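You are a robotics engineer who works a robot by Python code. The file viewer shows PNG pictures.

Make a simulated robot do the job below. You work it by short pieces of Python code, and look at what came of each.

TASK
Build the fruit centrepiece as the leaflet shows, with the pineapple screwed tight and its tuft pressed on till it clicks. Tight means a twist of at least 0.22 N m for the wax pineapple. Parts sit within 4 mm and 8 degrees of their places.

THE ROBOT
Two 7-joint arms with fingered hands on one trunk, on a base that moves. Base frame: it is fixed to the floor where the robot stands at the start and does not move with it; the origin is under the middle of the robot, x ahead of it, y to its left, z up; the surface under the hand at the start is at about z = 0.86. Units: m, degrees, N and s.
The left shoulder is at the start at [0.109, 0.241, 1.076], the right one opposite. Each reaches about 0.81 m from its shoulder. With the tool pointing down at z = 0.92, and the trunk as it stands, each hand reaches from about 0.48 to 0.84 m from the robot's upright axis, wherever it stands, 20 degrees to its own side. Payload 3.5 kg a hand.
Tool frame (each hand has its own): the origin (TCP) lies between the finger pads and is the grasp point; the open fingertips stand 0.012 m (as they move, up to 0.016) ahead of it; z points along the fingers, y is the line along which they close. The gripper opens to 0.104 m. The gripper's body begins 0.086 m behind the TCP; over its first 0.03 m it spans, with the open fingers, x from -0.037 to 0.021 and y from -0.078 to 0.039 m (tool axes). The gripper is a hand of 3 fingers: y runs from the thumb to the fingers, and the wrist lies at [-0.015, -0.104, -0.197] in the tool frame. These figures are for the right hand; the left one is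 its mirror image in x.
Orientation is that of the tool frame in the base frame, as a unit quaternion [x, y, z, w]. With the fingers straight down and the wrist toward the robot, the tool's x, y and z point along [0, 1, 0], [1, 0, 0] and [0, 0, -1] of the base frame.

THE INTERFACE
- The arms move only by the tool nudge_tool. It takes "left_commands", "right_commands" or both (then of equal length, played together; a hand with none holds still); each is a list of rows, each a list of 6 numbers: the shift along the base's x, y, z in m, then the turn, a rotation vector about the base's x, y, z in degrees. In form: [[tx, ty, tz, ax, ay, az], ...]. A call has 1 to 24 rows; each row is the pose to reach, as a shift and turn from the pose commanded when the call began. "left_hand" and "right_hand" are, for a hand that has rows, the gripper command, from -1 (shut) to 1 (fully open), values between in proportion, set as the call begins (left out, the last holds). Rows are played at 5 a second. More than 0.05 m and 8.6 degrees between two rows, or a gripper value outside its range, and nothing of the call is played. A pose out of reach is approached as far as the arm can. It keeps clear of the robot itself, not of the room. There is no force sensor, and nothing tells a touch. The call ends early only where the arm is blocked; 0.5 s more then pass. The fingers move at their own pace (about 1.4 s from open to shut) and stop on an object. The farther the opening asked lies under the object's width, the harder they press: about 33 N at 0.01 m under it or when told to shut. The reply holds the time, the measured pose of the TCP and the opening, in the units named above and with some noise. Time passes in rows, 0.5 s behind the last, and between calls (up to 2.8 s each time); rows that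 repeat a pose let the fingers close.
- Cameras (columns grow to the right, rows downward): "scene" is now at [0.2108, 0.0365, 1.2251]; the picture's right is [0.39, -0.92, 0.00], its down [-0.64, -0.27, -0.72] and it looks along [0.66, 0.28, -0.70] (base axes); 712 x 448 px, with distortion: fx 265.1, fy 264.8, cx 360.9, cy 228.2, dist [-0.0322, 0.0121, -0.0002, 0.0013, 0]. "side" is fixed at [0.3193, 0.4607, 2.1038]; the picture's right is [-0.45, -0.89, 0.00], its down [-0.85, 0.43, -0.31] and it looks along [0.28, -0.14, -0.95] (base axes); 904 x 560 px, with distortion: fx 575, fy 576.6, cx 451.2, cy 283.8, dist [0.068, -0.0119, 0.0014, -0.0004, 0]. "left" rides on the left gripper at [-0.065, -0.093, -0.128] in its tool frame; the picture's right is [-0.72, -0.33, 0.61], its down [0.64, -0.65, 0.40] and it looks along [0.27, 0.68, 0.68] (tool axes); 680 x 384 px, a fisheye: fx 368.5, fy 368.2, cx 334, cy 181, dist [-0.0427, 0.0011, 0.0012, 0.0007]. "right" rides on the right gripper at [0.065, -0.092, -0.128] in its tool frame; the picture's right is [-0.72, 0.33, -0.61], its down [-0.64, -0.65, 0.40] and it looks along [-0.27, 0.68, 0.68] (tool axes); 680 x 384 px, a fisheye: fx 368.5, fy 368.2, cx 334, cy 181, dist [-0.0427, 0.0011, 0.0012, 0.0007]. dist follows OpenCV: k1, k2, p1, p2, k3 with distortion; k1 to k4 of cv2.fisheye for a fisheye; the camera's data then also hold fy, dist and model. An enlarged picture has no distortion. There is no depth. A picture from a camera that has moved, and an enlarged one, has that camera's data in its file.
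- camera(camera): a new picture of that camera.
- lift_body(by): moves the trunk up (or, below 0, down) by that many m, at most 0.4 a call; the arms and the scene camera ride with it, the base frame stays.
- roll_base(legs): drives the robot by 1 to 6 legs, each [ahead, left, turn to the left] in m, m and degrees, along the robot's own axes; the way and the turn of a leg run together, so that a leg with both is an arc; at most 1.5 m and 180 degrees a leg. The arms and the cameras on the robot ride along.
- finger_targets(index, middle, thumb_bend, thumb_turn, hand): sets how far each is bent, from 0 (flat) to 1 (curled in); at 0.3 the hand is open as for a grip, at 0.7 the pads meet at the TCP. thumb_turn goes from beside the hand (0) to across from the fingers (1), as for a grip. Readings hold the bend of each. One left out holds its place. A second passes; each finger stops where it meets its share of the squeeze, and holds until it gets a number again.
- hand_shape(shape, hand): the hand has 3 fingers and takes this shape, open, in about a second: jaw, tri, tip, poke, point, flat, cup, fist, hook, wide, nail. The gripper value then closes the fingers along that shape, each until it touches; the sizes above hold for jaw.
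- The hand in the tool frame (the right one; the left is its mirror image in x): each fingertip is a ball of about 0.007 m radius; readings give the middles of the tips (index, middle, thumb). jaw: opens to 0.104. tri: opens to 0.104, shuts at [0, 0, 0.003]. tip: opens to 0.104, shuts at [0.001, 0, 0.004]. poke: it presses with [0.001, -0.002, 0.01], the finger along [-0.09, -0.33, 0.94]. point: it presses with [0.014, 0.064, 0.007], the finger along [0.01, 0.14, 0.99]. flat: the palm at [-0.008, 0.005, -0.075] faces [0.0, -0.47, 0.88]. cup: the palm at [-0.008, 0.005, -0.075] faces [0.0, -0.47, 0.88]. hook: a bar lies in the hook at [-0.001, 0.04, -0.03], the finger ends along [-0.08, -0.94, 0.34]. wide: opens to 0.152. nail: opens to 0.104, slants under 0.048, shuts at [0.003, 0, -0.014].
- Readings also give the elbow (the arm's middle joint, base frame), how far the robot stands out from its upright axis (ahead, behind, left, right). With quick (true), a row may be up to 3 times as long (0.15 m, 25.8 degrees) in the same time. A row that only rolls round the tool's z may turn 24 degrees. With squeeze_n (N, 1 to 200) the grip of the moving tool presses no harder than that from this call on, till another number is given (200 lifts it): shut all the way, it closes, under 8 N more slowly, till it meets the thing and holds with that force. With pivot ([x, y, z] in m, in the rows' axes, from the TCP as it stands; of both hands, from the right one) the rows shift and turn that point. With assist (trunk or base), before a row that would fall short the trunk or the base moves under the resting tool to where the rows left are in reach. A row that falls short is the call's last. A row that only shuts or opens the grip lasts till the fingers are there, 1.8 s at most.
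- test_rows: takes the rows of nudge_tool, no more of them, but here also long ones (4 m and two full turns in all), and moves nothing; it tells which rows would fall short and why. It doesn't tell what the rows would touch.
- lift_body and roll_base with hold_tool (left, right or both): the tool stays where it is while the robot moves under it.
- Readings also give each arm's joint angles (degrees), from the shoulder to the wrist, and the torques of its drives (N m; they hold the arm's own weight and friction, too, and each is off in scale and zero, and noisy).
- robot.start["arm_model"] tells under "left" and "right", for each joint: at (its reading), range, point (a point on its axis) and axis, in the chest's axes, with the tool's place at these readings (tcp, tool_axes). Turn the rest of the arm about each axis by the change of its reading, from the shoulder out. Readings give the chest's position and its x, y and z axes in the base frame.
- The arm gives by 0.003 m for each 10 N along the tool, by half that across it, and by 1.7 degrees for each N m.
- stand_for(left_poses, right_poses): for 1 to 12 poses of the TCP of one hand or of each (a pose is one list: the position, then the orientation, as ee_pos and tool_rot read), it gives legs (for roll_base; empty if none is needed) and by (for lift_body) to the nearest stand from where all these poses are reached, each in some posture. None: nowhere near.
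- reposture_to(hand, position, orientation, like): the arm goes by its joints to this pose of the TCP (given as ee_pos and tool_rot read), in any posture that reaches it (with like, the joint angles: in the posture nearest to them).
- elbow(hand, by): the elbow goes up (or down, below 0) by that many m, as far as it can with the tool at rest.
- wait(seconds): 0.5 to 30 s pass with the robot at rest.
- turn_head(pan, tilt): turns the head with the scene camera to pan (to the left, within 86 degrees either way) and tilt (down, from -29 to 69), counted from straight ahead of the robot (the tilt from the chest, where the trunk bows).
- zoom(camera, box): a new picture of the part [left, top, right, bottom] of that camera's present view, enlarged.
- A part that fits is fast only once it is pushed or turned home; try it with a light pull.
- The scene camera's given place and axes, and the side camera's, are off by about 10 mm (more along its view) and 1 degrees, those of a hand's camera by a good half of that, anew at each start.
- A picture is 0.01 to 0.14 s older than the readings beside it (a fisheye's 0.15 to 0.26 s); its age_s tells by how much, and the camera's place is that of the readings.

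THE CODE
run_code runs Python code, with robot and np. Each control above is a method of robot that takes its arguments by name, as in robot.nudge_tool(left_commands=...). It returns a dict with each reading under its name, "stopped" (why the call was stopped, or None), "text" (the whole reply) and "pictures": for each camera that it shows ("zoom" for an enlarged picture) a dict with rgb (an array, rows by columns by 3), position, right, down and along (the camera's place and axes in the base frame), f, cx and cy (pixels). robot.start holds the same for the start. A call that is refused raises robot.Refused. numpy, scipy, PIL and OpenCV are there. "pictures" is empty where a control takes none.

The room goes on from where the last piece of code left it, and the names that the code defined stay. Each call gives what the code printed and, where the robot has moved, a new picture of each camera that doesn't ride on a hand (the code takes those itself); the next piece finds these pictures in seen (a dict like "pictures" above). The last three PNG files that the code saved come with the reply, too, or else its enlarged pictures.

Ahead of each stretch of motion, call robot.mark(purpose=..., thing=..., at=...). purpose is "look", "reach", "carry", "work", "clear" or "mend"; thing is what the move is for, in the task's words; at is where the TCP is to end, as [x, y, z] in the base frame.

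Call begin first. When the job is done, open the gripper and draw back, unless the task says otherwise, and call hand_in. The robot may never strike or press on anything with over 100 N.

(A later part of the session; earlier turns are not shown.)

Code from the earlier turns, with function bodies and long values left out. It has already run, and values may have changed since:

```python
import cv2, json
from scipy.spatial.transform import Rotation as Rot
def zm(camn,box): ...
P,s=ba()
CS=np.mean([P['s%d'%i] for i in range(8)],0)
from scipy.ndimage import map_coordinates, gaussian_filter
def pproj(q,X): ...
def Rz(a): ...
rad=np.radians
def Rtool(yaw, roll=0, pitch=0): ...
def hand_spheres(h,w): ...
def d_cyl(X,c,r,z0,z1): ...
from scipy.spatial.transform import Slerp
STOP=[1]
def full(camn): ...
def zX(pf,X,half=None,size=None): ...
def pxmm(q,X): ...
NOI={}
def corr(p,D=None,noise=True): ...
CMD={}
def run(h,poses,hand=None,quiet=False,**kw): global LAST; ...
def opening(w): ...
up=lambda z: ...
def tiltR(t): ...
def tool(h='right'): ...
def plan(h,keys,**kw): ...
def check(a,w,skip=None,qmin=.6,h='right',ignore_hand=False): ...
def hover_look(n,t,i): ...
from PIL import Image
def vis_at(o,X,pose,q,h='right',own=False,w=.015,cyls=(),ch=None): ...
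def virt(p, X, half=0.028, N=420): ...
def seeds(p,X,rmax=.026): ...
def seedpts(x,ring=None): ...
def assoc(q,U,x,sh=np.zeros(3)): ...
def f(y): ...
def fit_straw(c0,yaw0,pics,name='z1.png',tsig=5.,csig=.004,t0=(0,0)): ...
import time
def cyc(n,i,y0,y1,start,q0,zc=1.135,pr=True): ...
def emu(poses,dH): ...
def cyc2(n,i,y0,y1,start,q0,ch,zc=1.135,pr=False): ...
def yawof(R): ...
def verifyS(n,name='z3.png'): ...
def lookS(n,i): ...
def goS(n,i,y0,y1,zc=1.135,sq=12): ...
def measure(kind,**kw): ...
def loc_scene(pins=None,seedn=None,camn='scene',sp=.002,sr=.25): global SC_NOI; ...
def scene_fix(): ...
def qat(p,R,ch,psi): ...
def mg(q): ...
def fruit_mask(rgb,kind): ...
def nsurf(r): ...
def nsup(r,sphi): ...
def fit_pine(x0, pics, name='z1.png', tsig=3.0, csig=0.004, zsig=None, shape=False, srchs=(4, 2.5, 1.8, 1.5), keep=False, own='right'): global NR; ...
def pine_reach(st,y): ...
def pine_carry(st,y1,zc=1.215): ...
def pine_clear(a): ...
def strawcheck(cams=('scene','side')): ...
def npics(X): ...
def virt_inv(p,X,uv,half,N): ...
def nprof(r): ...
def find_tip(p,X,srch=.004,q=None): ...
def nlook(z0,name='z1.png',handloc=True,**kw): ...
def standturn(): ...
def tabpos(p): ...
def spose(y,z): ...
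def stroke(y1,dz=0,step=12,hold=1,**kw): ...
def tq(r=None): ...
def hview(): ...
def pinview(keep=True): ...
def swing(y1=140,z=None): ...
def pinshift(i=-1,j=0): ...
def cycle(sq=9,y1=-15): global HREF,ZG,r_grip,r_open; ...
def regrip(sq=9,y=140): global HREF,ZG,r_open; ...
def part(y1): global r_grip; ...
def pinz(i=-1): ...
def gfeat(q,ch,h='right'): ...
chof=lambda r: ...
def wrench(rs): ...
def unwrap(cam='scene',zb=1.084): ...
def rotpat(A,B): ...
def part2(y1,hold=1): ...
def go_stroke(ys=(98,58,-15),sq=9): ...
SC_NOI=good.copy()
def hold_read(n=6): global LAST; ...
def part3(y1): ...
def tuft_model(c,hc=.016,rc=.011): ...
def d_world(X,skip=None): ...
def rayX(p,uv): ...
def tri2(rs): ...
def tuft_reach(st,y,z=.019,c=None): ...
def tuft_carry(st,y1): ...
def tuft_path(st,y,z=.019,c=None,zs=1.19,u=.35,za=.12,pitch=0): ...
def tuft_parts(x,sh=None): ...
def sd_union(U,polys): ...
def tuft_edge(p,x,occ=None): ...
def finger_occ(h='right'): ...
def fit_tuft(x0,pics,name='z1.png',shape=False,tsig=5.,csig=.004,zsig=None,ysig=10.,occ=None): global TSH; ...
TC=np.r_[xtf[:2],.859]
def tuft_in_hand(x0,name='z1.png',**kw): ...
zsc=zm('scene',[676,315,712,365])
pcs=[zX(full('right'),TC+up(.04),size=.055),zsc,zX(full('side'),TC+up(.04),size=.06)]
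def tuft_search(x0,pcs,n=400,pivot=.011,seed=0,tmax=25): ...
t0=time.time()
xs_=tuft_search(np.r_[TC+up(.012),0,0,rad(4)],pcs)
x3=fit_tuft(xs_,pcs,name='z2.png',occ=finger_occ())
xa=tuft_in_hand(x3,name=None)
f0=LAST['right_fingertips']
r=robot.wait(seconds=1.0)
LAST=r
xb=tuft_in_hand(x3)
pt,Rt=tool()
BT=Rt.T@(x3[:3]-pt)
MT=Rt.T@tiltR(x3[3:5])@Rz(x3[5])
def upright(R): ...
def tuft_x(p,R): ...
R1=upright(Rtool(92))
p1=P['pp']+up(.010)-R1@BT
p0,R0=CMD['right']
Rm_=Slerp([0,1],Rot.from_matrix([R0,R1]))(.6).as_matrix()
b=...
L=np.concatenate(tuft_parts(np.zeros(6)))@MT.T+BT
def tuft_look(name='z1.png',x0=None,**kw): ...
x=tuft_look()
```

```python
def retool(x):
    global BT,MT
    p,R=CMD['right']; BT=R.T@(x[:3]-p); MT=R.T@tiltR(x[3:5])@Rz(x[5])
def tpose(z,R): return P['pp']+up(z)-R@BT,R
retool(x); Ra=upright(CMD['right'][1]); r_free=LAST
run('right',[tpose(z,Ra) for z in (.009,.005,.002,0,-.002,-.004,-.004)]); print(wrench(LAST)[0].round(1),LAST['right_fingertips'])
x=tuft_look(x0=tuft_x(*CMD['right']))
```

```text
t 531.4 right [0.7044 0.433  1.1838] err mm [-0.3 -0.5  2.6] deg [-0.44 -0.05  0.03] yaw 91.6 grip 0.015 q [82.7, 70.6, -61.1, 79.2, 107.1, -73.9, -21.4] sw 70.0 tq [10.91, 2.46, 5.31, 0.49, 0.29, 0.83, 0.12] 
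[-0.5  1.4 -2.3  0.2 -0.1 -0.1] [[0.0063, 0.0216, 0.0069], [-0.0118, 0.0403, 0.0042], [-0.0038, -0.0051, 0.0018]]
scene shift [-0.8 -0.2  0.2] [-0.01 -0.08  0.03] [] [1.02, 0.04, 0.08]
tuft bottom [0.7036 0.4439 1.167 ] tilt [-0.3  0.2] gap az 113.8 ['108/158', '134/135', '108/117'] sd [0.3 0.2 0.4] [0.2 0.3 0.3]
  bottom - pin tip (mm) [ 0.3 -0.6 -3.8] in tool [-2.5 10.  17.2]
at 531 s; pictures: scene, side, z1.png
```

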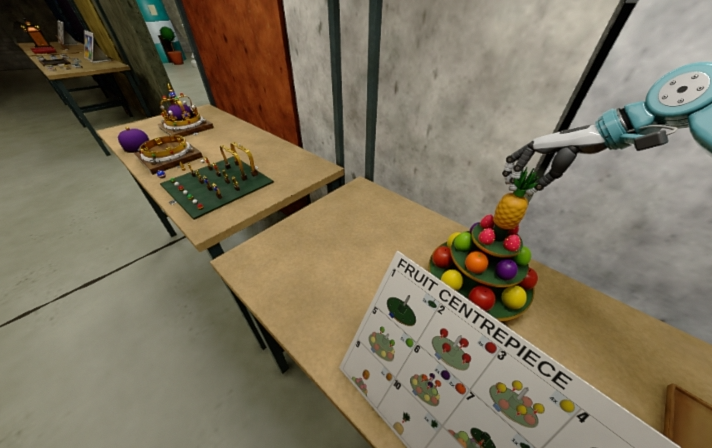

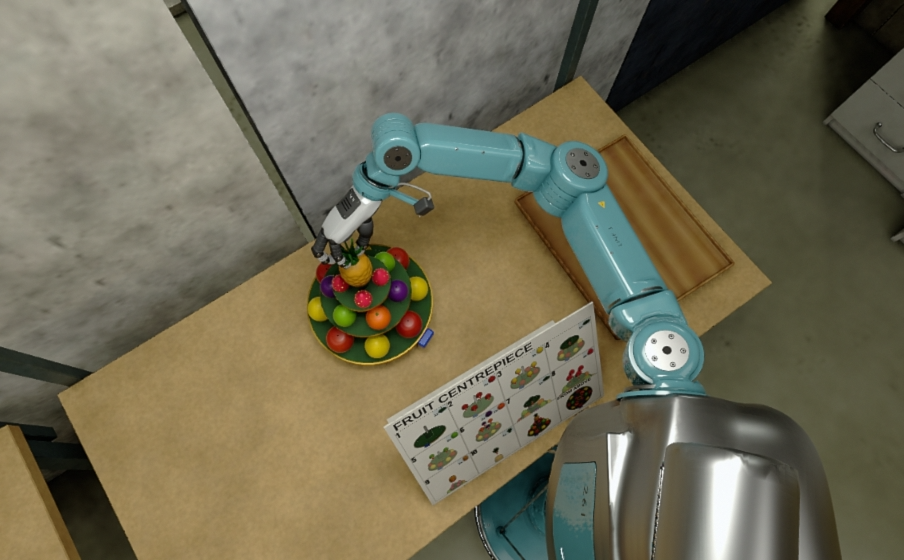

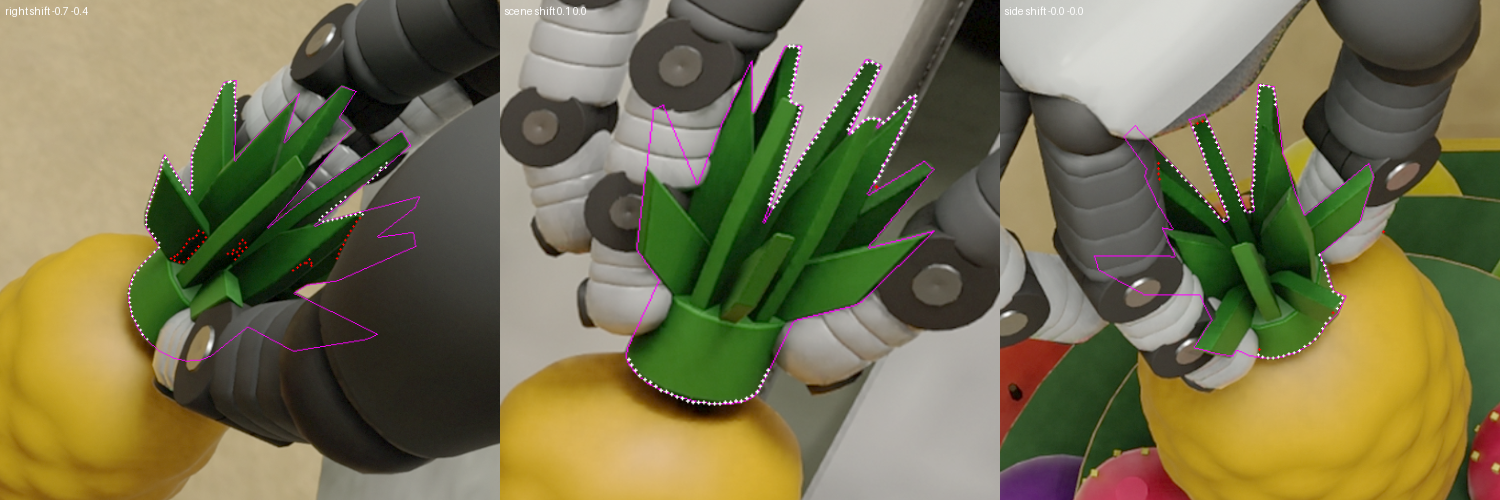

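```python
p0,R0=CMD['right']; p0=p0+[-.0002,.0004,0]; PZ0=p0.copy(); robot.mark(purpose='work',thing='tuft',at=(p0-up(.0045)).tolist())
run('right',[(p0-up(z),R0) for z in (.002,.004,.006,.008,.0095,.0095)]); print(wrench(LAST)[0].round(1),LAST['right_fingertips'])
x=tuft_look(x0=np.r_[x[:2],1.164,x[3:]])
```

```text
t 532.7 right [0.7046 0.4337 1.1766] err mm [ 0.1 -0.2  4.9] deg [ 0.01 -0.04 -0.01] yaw 91.5 grip 0.0148 q [81.6, 70.7, -61.1, 79.2, 107.3, -72.8, -22.0] sw 71.0 tq [7.93, 1.05, 2.85, 0.17, -0.05, 0.6, -0.05] 
[-0.3  4.  -9.2  0.2  0.   0.1] [[0.0078, 0.0222, 0.0063], [-0.0118, 0.0403, 0.0042], [-0.0038, -0.0051, 0.0018]]
scene shift [-0.8 -0.3  0.3] [-0.02 -0.08  0.02] [] [1.09, 0.04, 0.08]
tuft bottom [0.7038 0.4445 1.1627] tilt [ 0.2 -0. ] gap az 114.0 ['118/210', '150/154', '108/119'] sd [0.3 0.2 0.4] [0.2 0.3 0.3]
  bottom - pin tip (mm) [ 0.4 -0.  -8.2] in tool [-2.   9.9 14.4]
at 533 s; pictures: scene, side, z1.png
```

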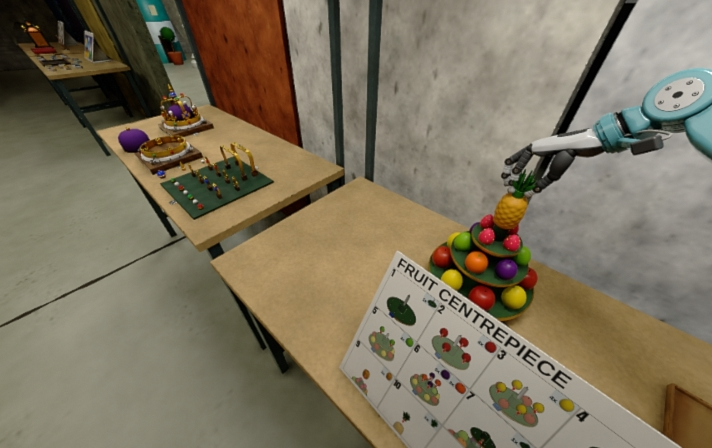

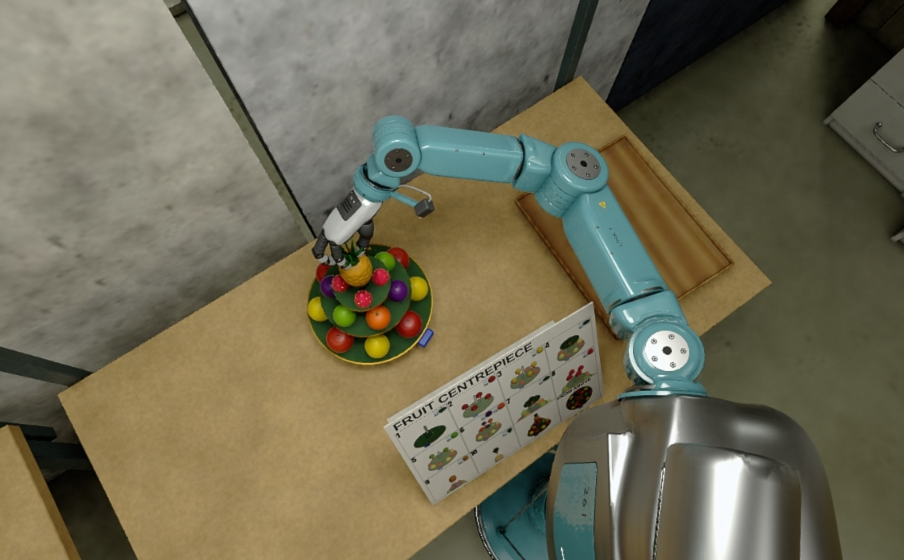

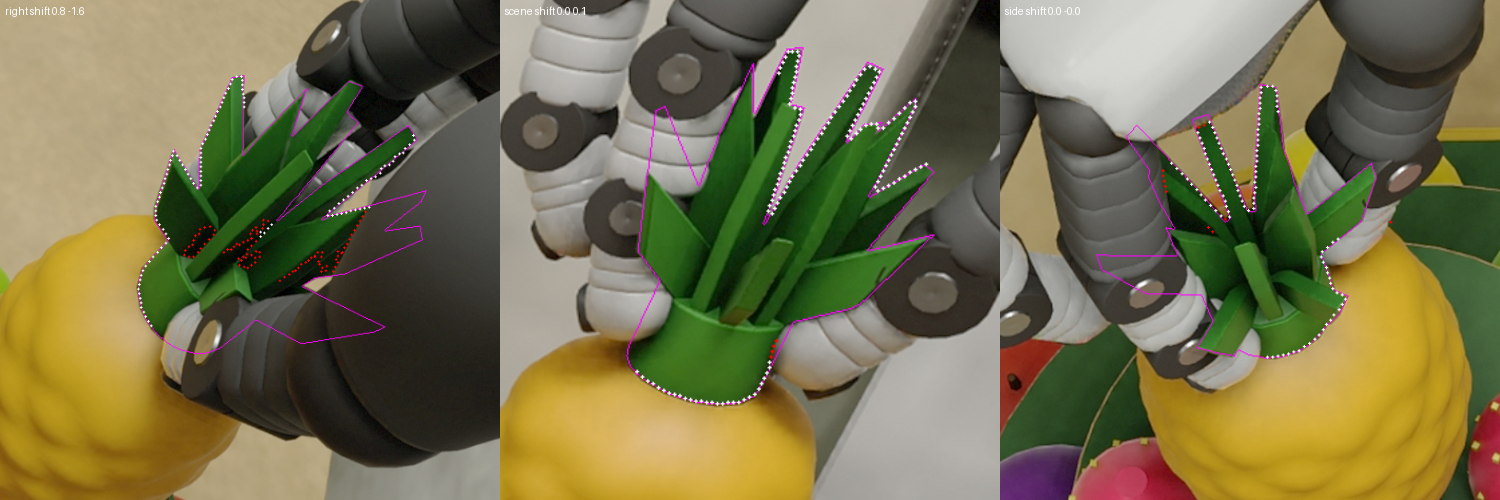

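```python
CV=[]
def collarview():
    X=np.r_[CS[:2],1.167]; z=zX(full('scene'),X,size=.025); im,pj,el=virt(z,X,half=.018,N=480); im=(255*(im/255.)**.6).astype(np.uint8).copy(); cv2.putText(im,'t%.1f'%LAST['t'],(5,20),0,.6,(0,255,255),1); CV.append(im)
    g=gaussian_filter(im.astype(float),(1,1,0)); c=(g[:,225:255,0]-g[:,225:255,1]).mean(1); d=c[1:]-c[:-1]; y=280+np.argmax(d[280:420]); y=y+.5*(d[y-1]-d[y+1])/(d[y-1]-2*d[y]+d[y+1])
    return round(float(y/(480/36*np.cos(rad(el)))),2)
print('collar edge',collarview()); p0,R0=CMD['right']
run('right',[(p0-up(z)+[0,-.0002*z/.001*.6,0],R0) for z in (.002,.004,.0055,.0055)]); print(wrench(LAST)[0].round(1),LAST['right_fingertips'])
x=tuft_look(x0=x); print('collar edge',collarview()); Image.fromarray(np.hstack(CV[-3:])).save('z2.png')
```

```text
collar edge 30.87
t 533.6 right [0.7034 0.4338 1.1762] err mm [-1.1  0.6 10. ] deg [ 0.46 -0.15 -0.17] yaw 91.4 grip 0.0144 q [81.1, 71.1, -60.9, 79.7, 107.5, -72.0, -22.2] sw 71.0 tq [4.1, 0.7, -0.2, 0.31, -0.62, -0.48, -0.15] 
[ -1.6   2.9 -16.5   0.1  -0.    0.1] [[0.0081, 0.0212, 0.0063], [-0.0118, 0.0403, 0.0042], [-0.0038, -0.0051, 0.0018]]
scene shift [-0.8 -0.3  0.4] [-0.02 -0.08  0.02] [] [1.03, 0.04, 0.08]
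tuft bottom [0.7037 0.4444 1.1626] tilt [ 0.2 -0. ] gap az 114.0 ['97/144', '139/142', '106/112'] sd [0.3 0.2 0.4] [0.2 0.3 0.3]
  bottom - pin tip (mm) [ 0.4 -0.1 -8.3] in tool [-3.   9.6 14. ]
collar edge 30.85
at 534 s; pictures: scene, side, z1.png, z2.png
```

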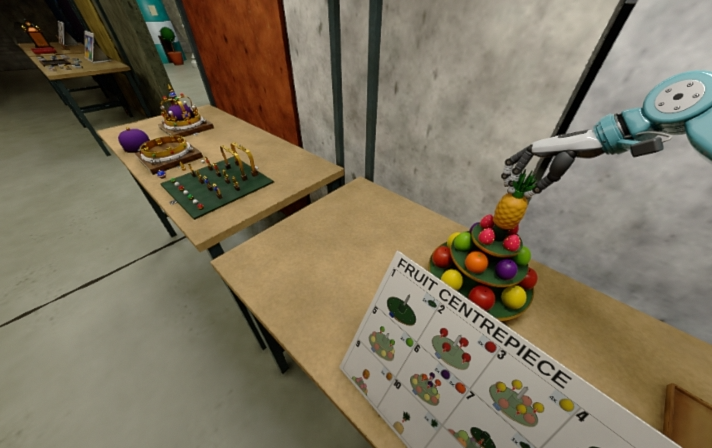

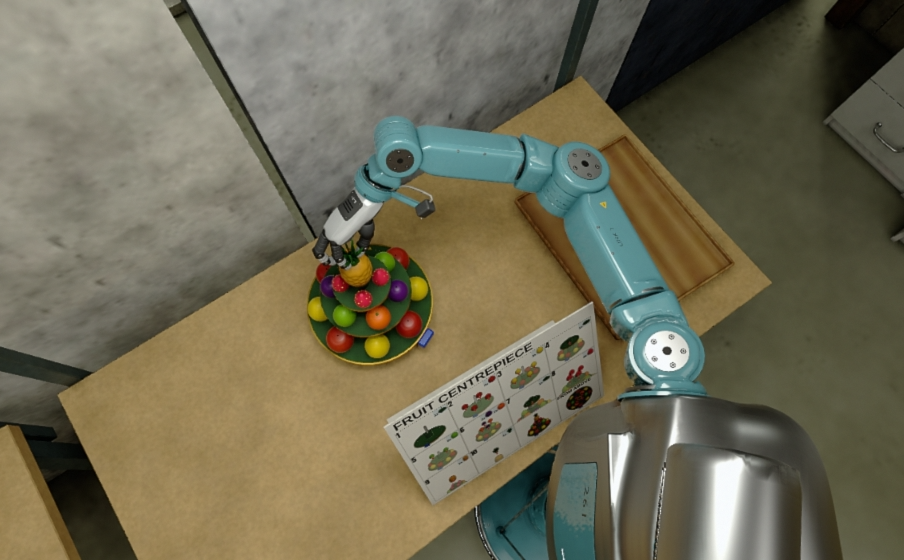

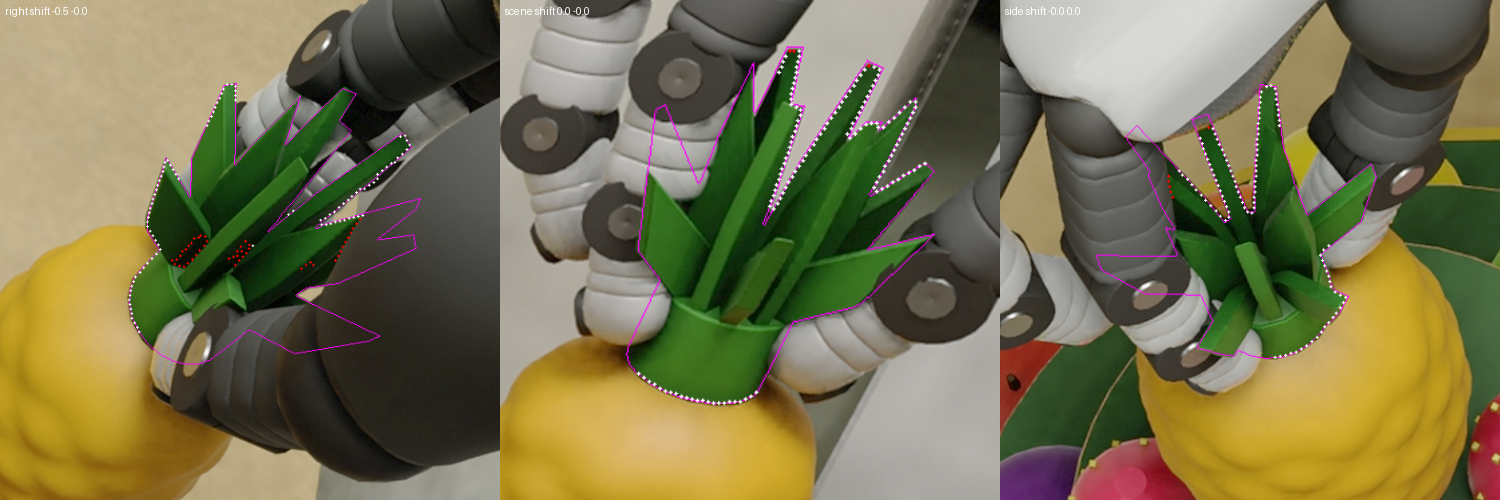

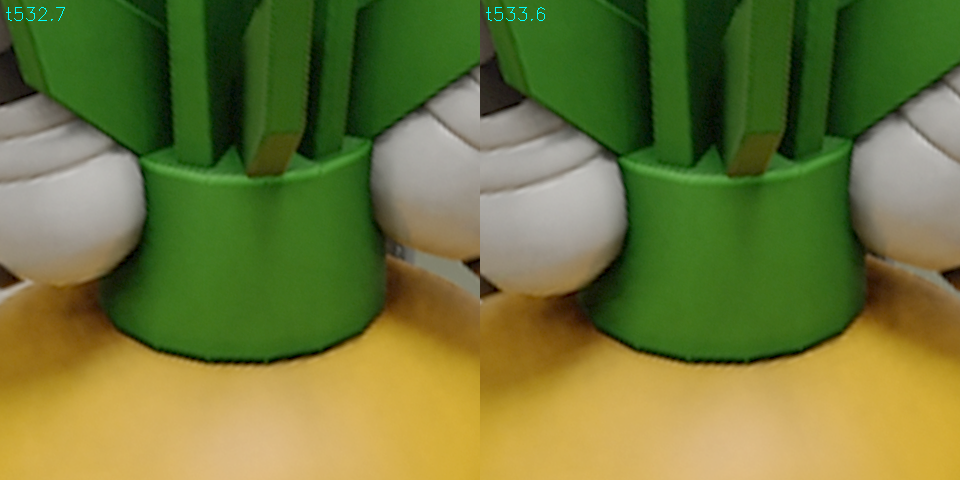

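```python
p0,R0=CMD['right']; pn=PZ0-up(.0042)
run('right',[(np.r_[p0[:2]+u*(pn[:2]-p0[:2]),z],R0) for u,z in ((.4,p0[2]+.004),(.8,p0[2]+.008),(1,pn[2]+.001),(1,pn[2]+.0035),(1,pn[2]+.005),(1,pn[2]+.005))]); print(wrench(LAST)[0].round(1),LAST['right_fingertips'])
x=tuft_look(x0=x); print('collar edge',collarview()); Image.fromarray(np.hstack(CV[-3:])).save('z2.png')
```

```text
t 535.1 right [0.7049 0.4342 1.1839] err mm [0.4 0.3 1.9] deg [-0.33 -0.05  0.02] yaw 91.6 grip 0.0148 q [82.4, 70.4, -60.5, 79.0, 106.8, -74.2, -21.4] sw 70.0 tq [11.14, 2.43, 5.05, 0.45, 0.35, 0.76, 0.04] 
[-0.4  1.4 -2.5  0.2 -0.   0.1] [[0.0082, 0.0213, 0.0071], [-0.0118, 0.0403, 0.0042], [-0.0038, -0.0051, 0.0018]]
scene shift [-0.8 -0.2  0.1] [-0.01 -0.08  0.03] [] [1.03, 0.04, 0.08]
tuft bottom [0.7046 0.4449 1.1682] tilt [ 0.3 -0.8] gap az 114.0 ['97/163', '115/115', '99/110'] sd [0.4 0.2 0.5] [0.2 0.3 0.3]
  bottom - pin tip (mm) [ 1.3  0.4 -2.7] in tool [-2.8  9.8 16. ]
collar edge 24.67
at 535 s; pictures: scene, side, z1.png, z2.png
```

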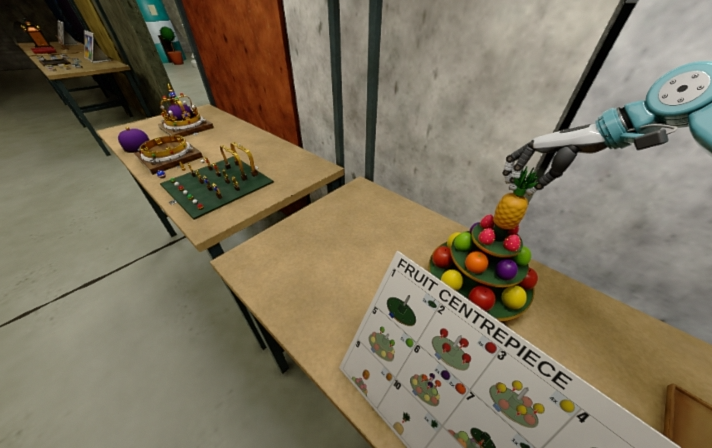

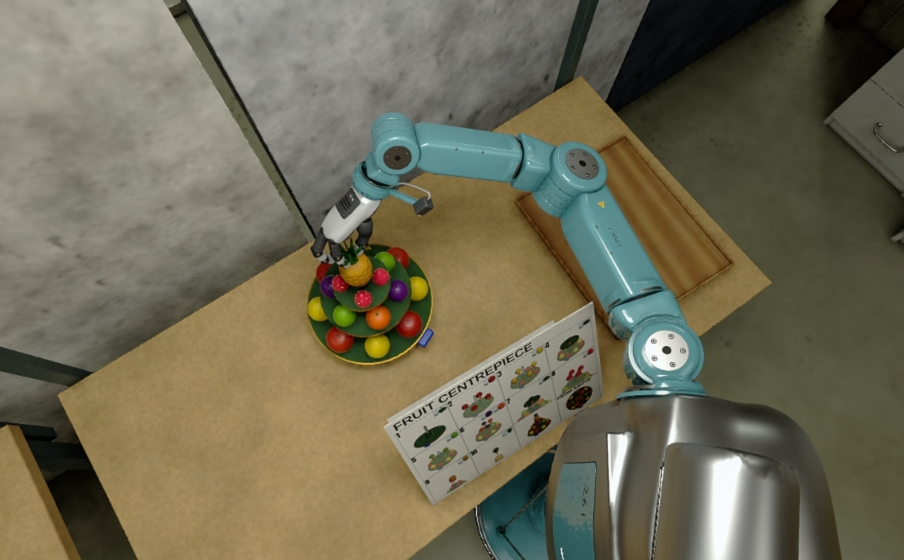

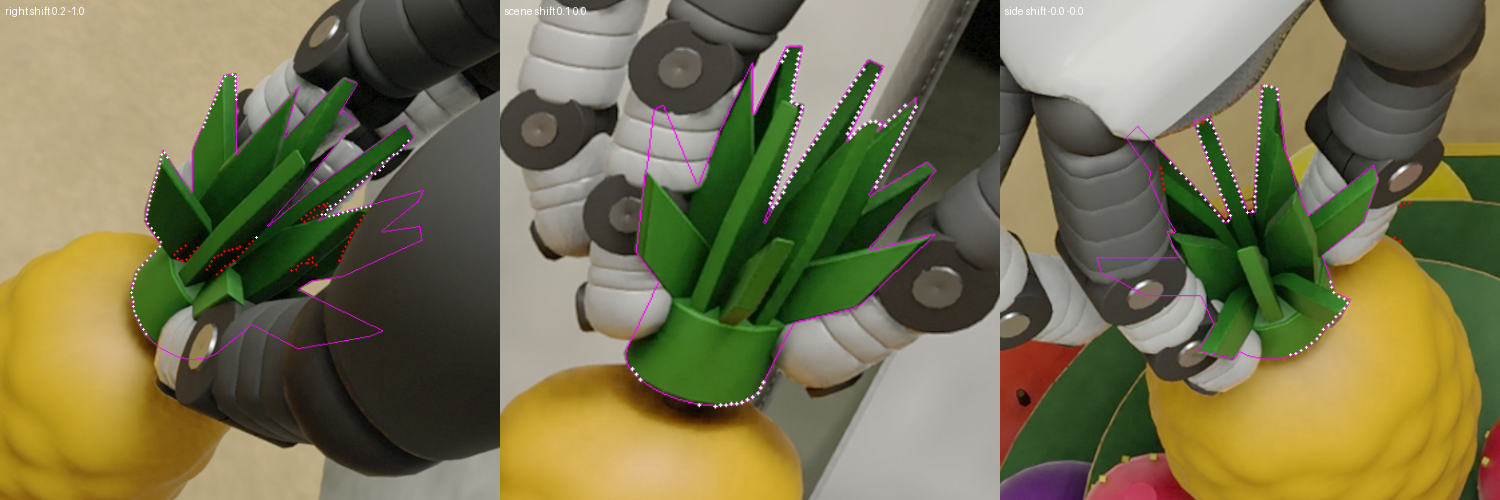

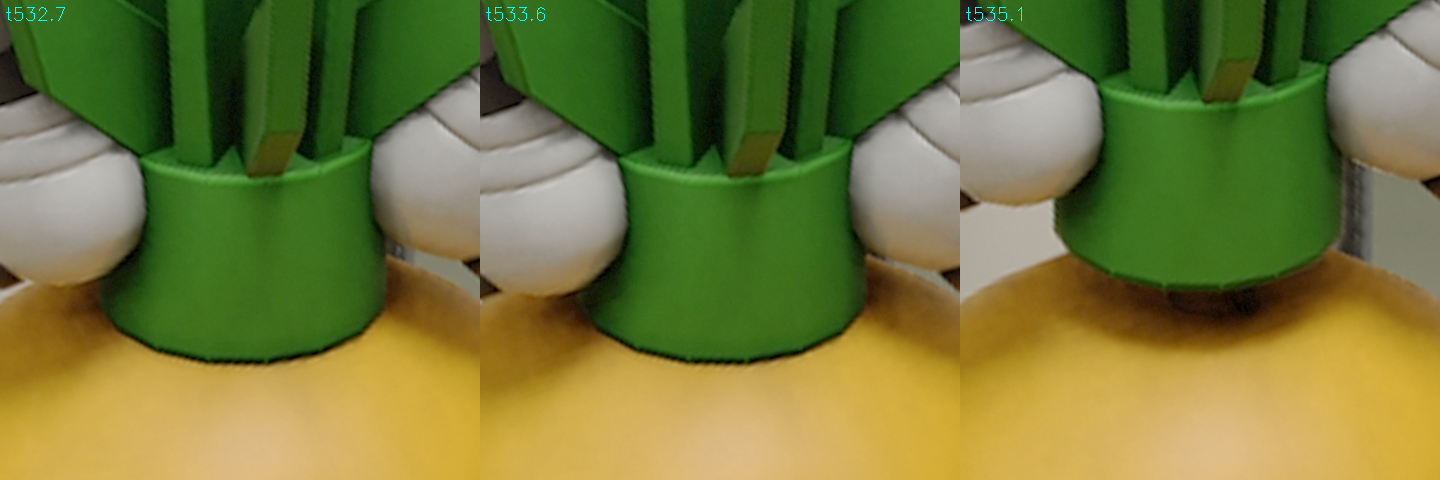

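```python
pc,R0=CMD['right']; F0=np.mean([wrench(LAST)[0],[-.5,1.4,-2.3,.2,-.1,-.1]],0); SEAT=30.86; ZN=pc[2]-(SEAT-24.67)/1000; XY=pc[:2]+[-.0002,-.0002]
def at(h): return np.r_[XY,ZN+h/1000],R0
def state(h):
    loc_scene([],seedn=['S3','S4']); e=collarview(); print('   cmd %.1f mm over seat -> collar %.2f mm over seat, force'%(h,SEAT-e),(wrench(LAST)[0]-F0)[:3].round(1),LAST['right_fingertips']); return SEAT-e
robot.mark(purpose='work',thing='tuft',at=at(0)[0].tolist())
run('right',[at(h) for h in (10,16,20,20)]); x=tuft_look(x0=np.r_[CS[:2],1.1826,0,0,x[5]],name='z1.png')
d=x[:2]-P['pp'][:2]-[.0003,0]; print(d)
if np.abs(d).max()<.002 and np.degrees(np.abs(x[3:5]).max())<3:
    XY=XY-.7*d
    run('right',[at(h) for h in (16,11,8,5,3,2,2)]); state(2)
    run('right',[at(h) for h in (.5,0,0)]); state(0)
    run('right',[at(h) for h in (-1.5,-2,-2)]); state(-2)
Image.fromarray(np.hstack(CV[-3:])).save('z2.png')
```

```text
t 535.9 right [0.7048 0.4328 1.1977] err mm [ 0.5 -0.9  1.9] deg [-0.33 -0.05  0.02] yaw 91.6 grip 0.0148 q [83.9, 70.0, -59.8, 78.6, 106.4, -76.2, -20.6] sw 69.0 tq [11.7, 1.47, 5.27, 0.32, 0.34, 0.69, 0.13] 
scene shift [-0.8 -0.2  0.1] [-0.01 -0.08  0.03] [] [1.02, 0.04, 0.08]
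tuft bottom [0.7039 0.4434 1.1817] tilt [ 0.1 -0.8] gap az 113.9 ['115/175', '170/181', '114/119'] sd [0.3 0.2 0.4] [0.2 0.2 0.3]
  bottom - pin tip (mm) [ 0.6 -1.1 10.9] in tool [-2.3  9.7 16.4]
[ 0.0003 -0.0011]
t 537.4 right [0.7042 0.4349 1.1788] err mm [0.1 0.4 1. ] deg [-0.33 -0.05  0.02] yaw 91.6 grip 0.0148 q [81.3, 70.6, -60.1, 79.4, 106.7, -73.5, -21.4] sw 72.0 tq [10.91, 2.23, 5.35, 0.26, 0.38, 0.79, 0.07] 
scene shift [-0.8 -0.  -0.2] [ 0.   -0.1   0.01] [] [0.05, 0.06]
   cmd 2.0 mm over seat -> collar 1.13 mm over seat, force [0.1 0.4 0.1] [[0.0082, 0.0213, 0.0071], [-0.0118, 0.0403, 0.0042], [-0.0038, -0.0051, 0.0018]]
t 538.1 right [0.7042 0.4348 1.1784] err mm [0.1 0.3 2.6] deg [-0.33 -0.05  0.02] yaw 91.6 grip 0.0148 q [81.2, 70.6, -60.1, 79.5, 106.7, -73.5, -21.5] sw 72.0 tq [10.43, 1.9, 5.0, 0.34, 0.24, 0.65, 0.03] 
scene shift [-0.8 -0.1 -0.1] [ 0.   -0.1   0.01] [] [0.05, 0.06]
   cmd 0.0 mm over seat -> collar 0.75 mm over seat, force [-0.   0.5 -0.9] [[0.0082, 0.0213, 0.0071], [-0.0118, 0.0403, 0.0042], [-0.0038, -0.0051, 0.0018]]
t 538.8 right [0.7045 0.4346 1.1766] err mm [0.4 0.1 2.8] deg [-0.23  0.07 -0.1 ] yaw 91.4 grip 0.0148 q [81.0, 70.7, -60.0, 79.5, 106.8, -73.2, -21.5] sw 71.0 tq [9.12, 0.8, 4.22, 1.32, 0.33, 0.68, 0.11] 
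scene shift [-0.8 -0.1 -0.1] [ 0.01 -0.1   0.03] [] [0.05, 0.07]
   cmd -2.0 mm over seat -> collar 0.05 mm over seat, force [-2.   2.4 -3.4] [[0.007, 0.0215, 0.0061], [-0.0118, 0.0403, 0.0042], [-0.0038, -0.0051, 0.0018]]
at 539 s; pictures: scene, side, z1.png, z2.png
```

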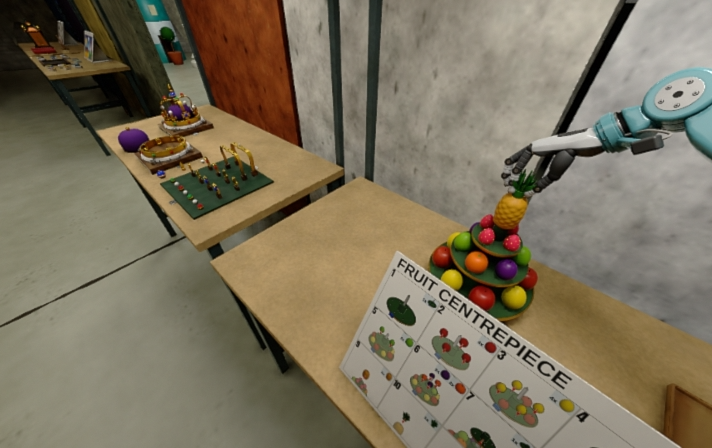

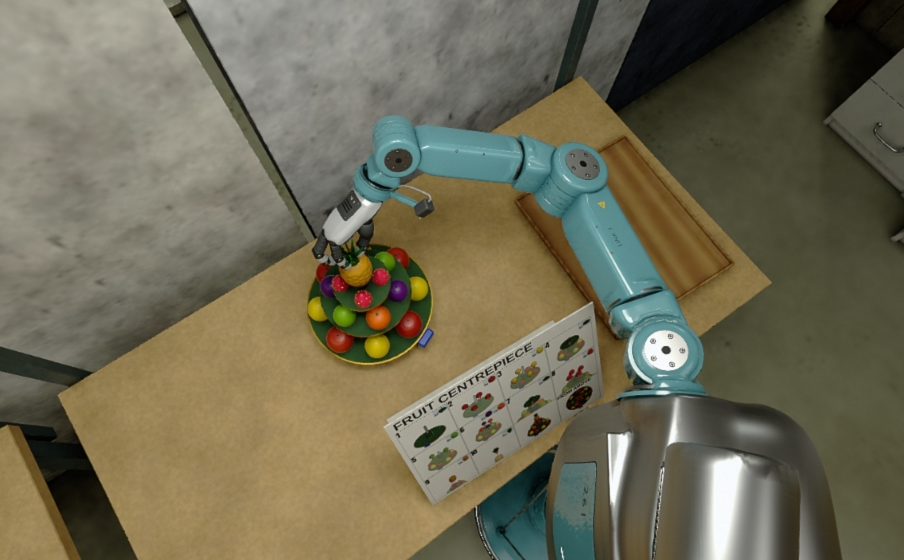

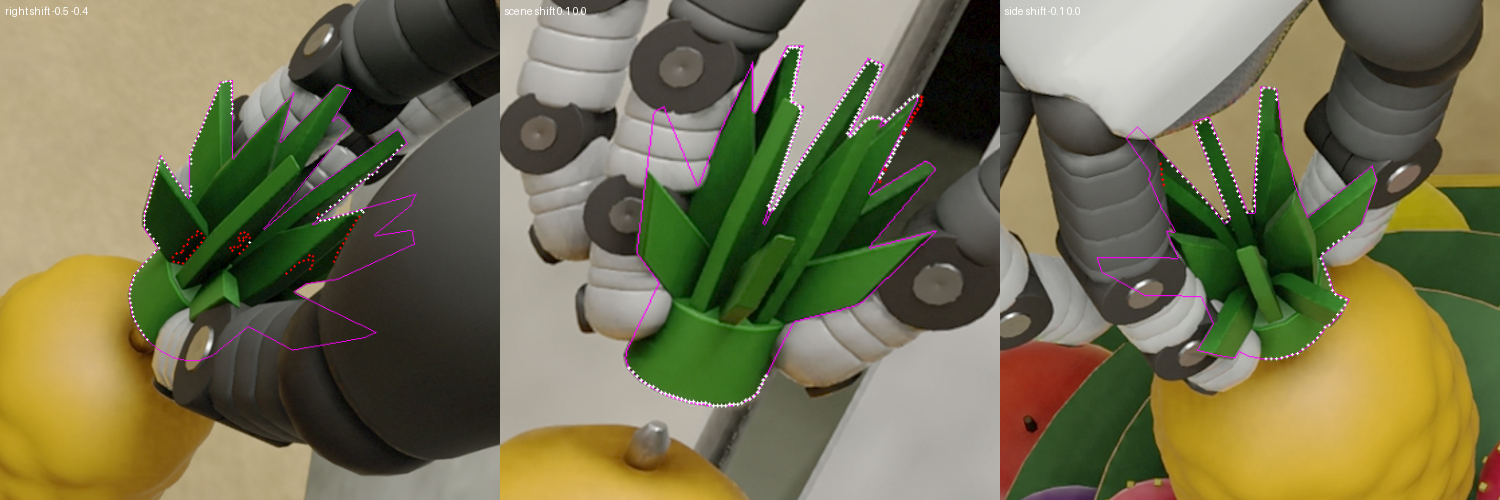

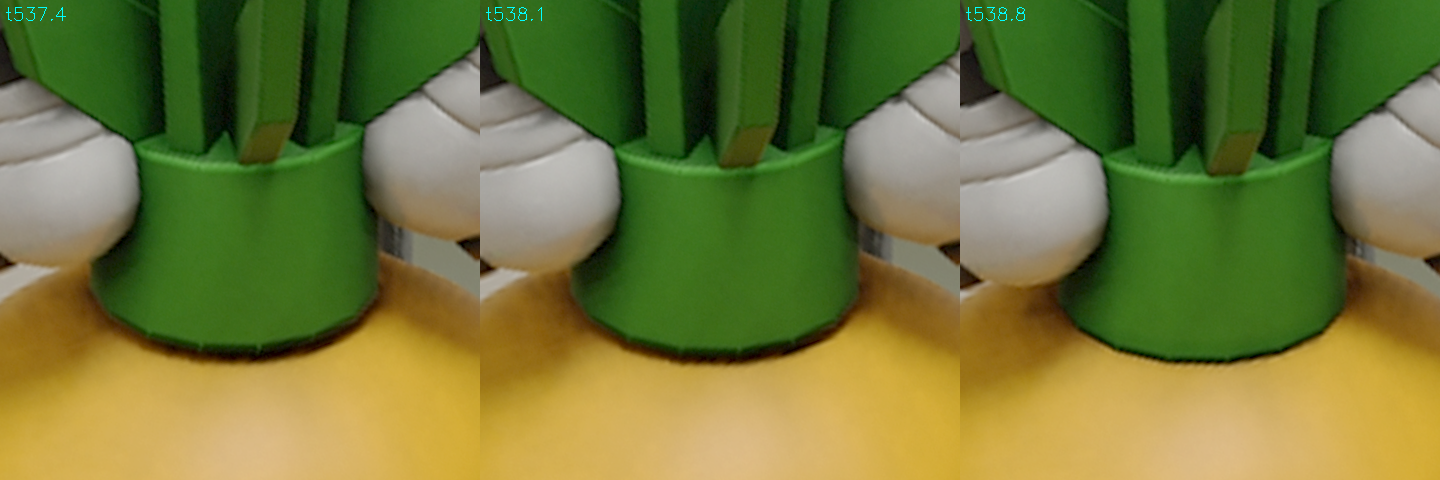

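```python
XY=XY+[.0003,-.0004]
run('right',[at(h) for h in (-4,-6,-6,-3,0,1.3,2.2,2.2)]); h=state(2.2)
x=tuft_look(x0=np.r_[CS[:2],1.1626,0,0,x[5]],name='z1.png')
Image.fromarray(np.hstack(CV[-3:])).save('z2.png')
```

```text
t 540.5 right [0.7047 0.4348 1.177 ] err mm [ 0.3  0.7 -1. ] deg [-0.34  0.07 -0.09] yaw 91.5 grip 0.0147 q [85.0, 70.9, -64.7, 79.2, 108.2, -72.9, -21.7] sw 72.0 tq [12.77, 0.26, 7.09, 0.55, 0.61, 1.54, 0.11] 
scene shift [-0.7 -0.  -0. ] [-0.   -0.1  -0.02] [] [0.04, 0.06]
   cmd 2.2 mm over seat -> collar 0.17 mm over seat, force [0.3 3.1 3.5] [[0.0074, 0.022, 0.006], [-0.0118, 0.0403, 0.0042], [-0.0038, -0.0051, 0.0018]]
scene shift [-0.7 -0.3  0.4] [-0.03 -0.08 -0.  ] [] [1.07, 0.05, 0.08]
tuft bottom [0.7037 0.4444 1.1626] tilt [0.1 0.2] gap az 114.0 ['118/170', '144/150', '110/137'] sd [0.3 0.2 0.4] [0.2 0.3 0.3]
  bottom - pin tip (mm) [ 0.3 -0.  -8.2] in tool [-1.8  8.9 14.8]
at 541 s; pictures: scene, side, z1.png, z2.png
```

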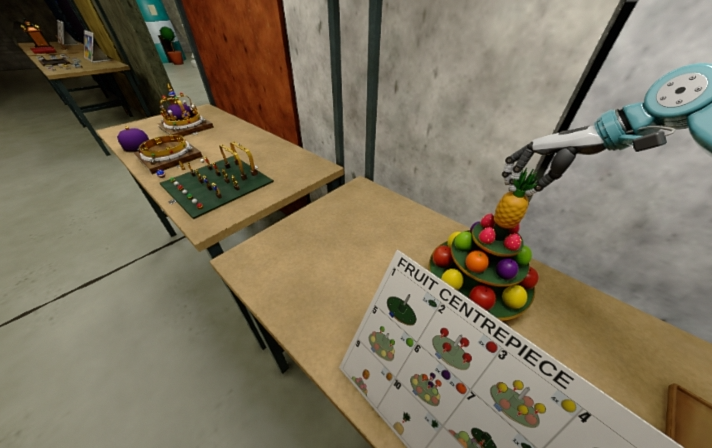

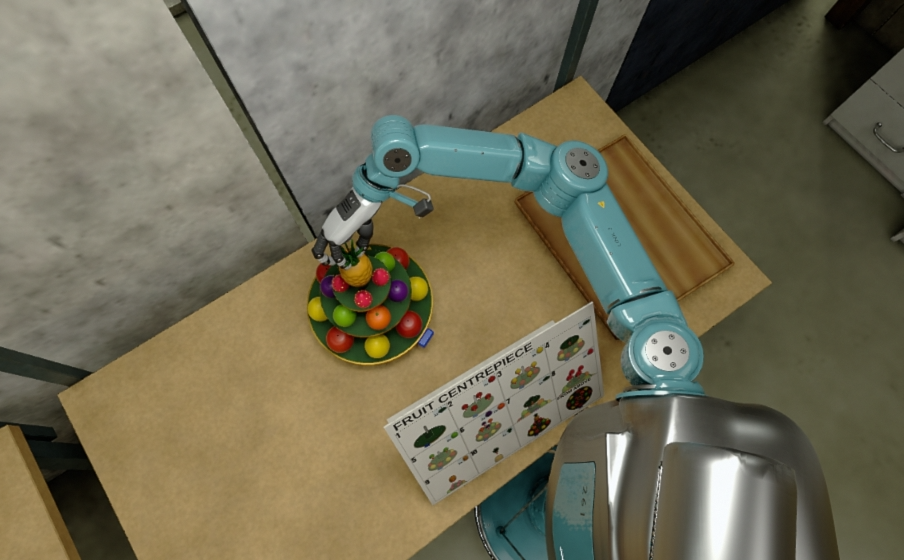

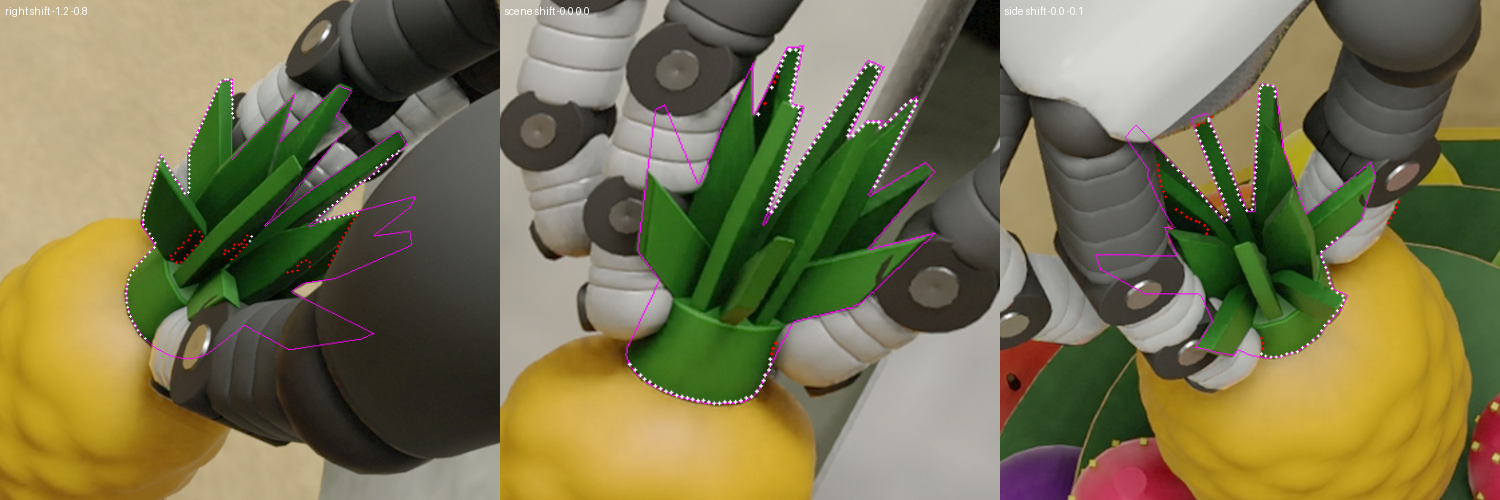

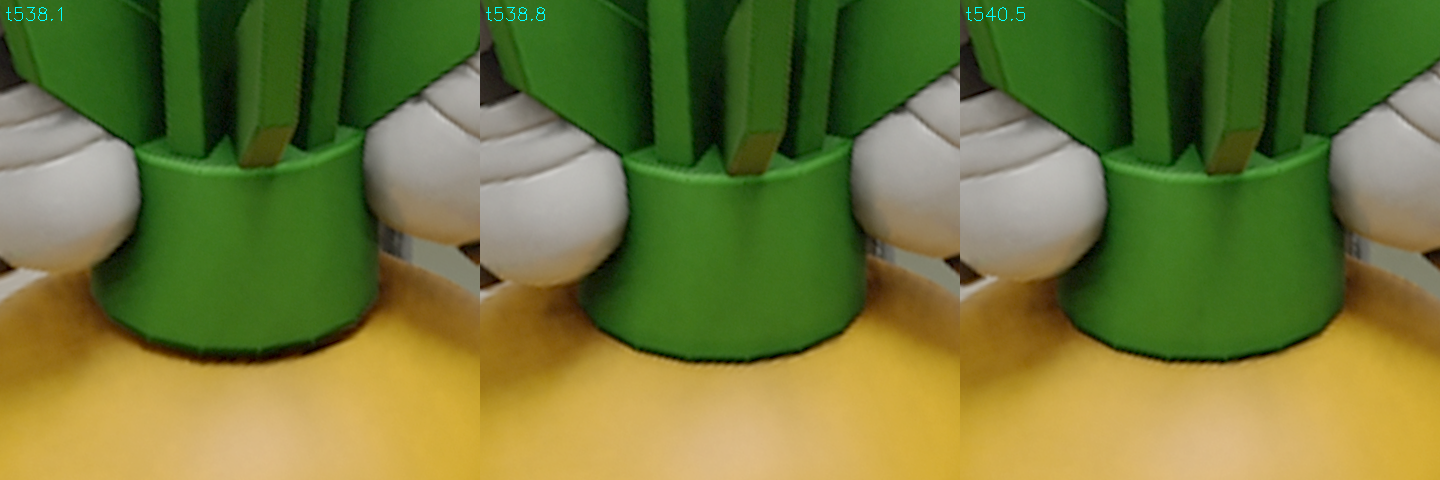

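```python
pe=np.array([.62,.20,1.24]); Re=Rtool(50)
pq,R0=at(-1); sh=R0@np.array([0,.005,0]); sh[2]=0
a=plan('right',[(pq+sh+up(.012),R0),(pq+sh+up(.095),R0),(pe,Re)],start=(pq,R0),blend=[.004,.025],slow_start=.008)
def tuft_clear(a,w):
    S=hand_spheres('right',w); S[:6,1]=np.maximum(S[:6,1],0); out=[]
    for p,R in a:
        X=p+S[:,:3]@R.T; out.append(round(float((np.minimum(d_cyl(X,CS,.024,1.177,1.203),d_cyl(X,CS,.013,1.16,1.219))-S[:,3]).min()),3))
    return out
print(tuft_clear(a,.044)); check(a,.044)
run('right',[at(.5),at(-1)],quiet=True)
robot.mark(purpose='clear',thing='tuft',at=pe.tolist())
run('right',[CMD['right']],hand=opening(.088)); print(LAST['right_fingertips'],LAST['right_bend']); h=state(-1)
Image.fromarray(np.hstack(CV[-3:])).save('z2.png')
if LAST['right_grip_width']>.08 and abs(h)<.4:
    run('right',a+[a[-1]]); h=state(0); Image.fromarray(np.hstack(CV[-3:])).save('z2.png')
    pcs=[zX(full(c),np.r_[CS[:2],1.187],size=.05) for c in ('scene','side')]; pcs[1]['bg']=.42
    xf=fit_tuft(x,pcs); print(((xf[:3]-P['pp'])*1000).round(1))
```

```text
[0.013, 0.015, 0.022, 0.04, 0.041, 0.034, 0.041, 0.07, 0.102, 0.132, 0.156, 0.172, 0.179]
n 13 hand 0.017 leaf 0.160 arm 0.110 margin 10(j4) err 0.000 dq 12 psi 65..74 end 69 L 0.279 [ 99. 118. -58. 134.  97. -85.  29.]
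t 542.9 right [0.7052 0.4349 1.1757] err mm [0.8 0.8 0.9] deg [-0.45 -0.05 -0.08] yaw 91.5 grip 0.0914 q [84.7, 71.1, -64.6, 79.3, 108.2, -72.5, -21.9] sw 72.0 tq [11.29, 1.88, 5.46, 0.04, 0.32, 0.74, 0.09] 
[[0.0067, 0.0514, 0.0042], [-0.0111, 0.059, 0.0044], [-0.0002, -0.0518, 0.003]] [0.36, 0.3, 0.37, 0.98]
scene shift [-0.7 -0.  -0. ] [ 0.01 -0.1   0.02] [] [0.04, 0.06]
   cmd -1.0 mm over seat -> collar 0.13 mm over seat, force [ 0.3 -0.3  0.7] [[0.0067, 0.0514, 0.0042], [-0.0111, 0.059, 0.0044], [-0.0002, -0.0518, 0.003]]
t 546.2 right [0.6197 0.1998 1.2406] err mm [-0.3 -0.2  0.6] deg [-0.11  0.04 -0.24] yaw 49.8 grip 0.0879 q [98.6, 117.9, -58.4, 134.7, 96.3, -84.5, 29.0] sw 66.0 tq [0.18, -0.86, 4.27, -1.97, -0.37, 0.72, 0.08] 
scene shift [-0.8 -0.1 -0.1] [ 0.   -0.1   0.01] [] [0.05, 0.06]
   cmd 0.0 mm over seat -> collar 0.06 mm over seat, force [ 0.9 -0.9  0.6] [[0.0067, 0.0514, 0.0042], [-0.0106, 0.0517, 0.0037], [-0.0002, -0.0518, 0.003]]
tuft bottom [0.7038 0.4444 1.1626] tilt [0.1 0. ] gap az 113.7 ['404/411', '242/334'] sd [0.3 0.2 0.4] [0.1 0.3 0.2]
[ 0.5 -0.1 -8.2]
at 546 s; pictures: scene, side, z2.png, z1.png
```

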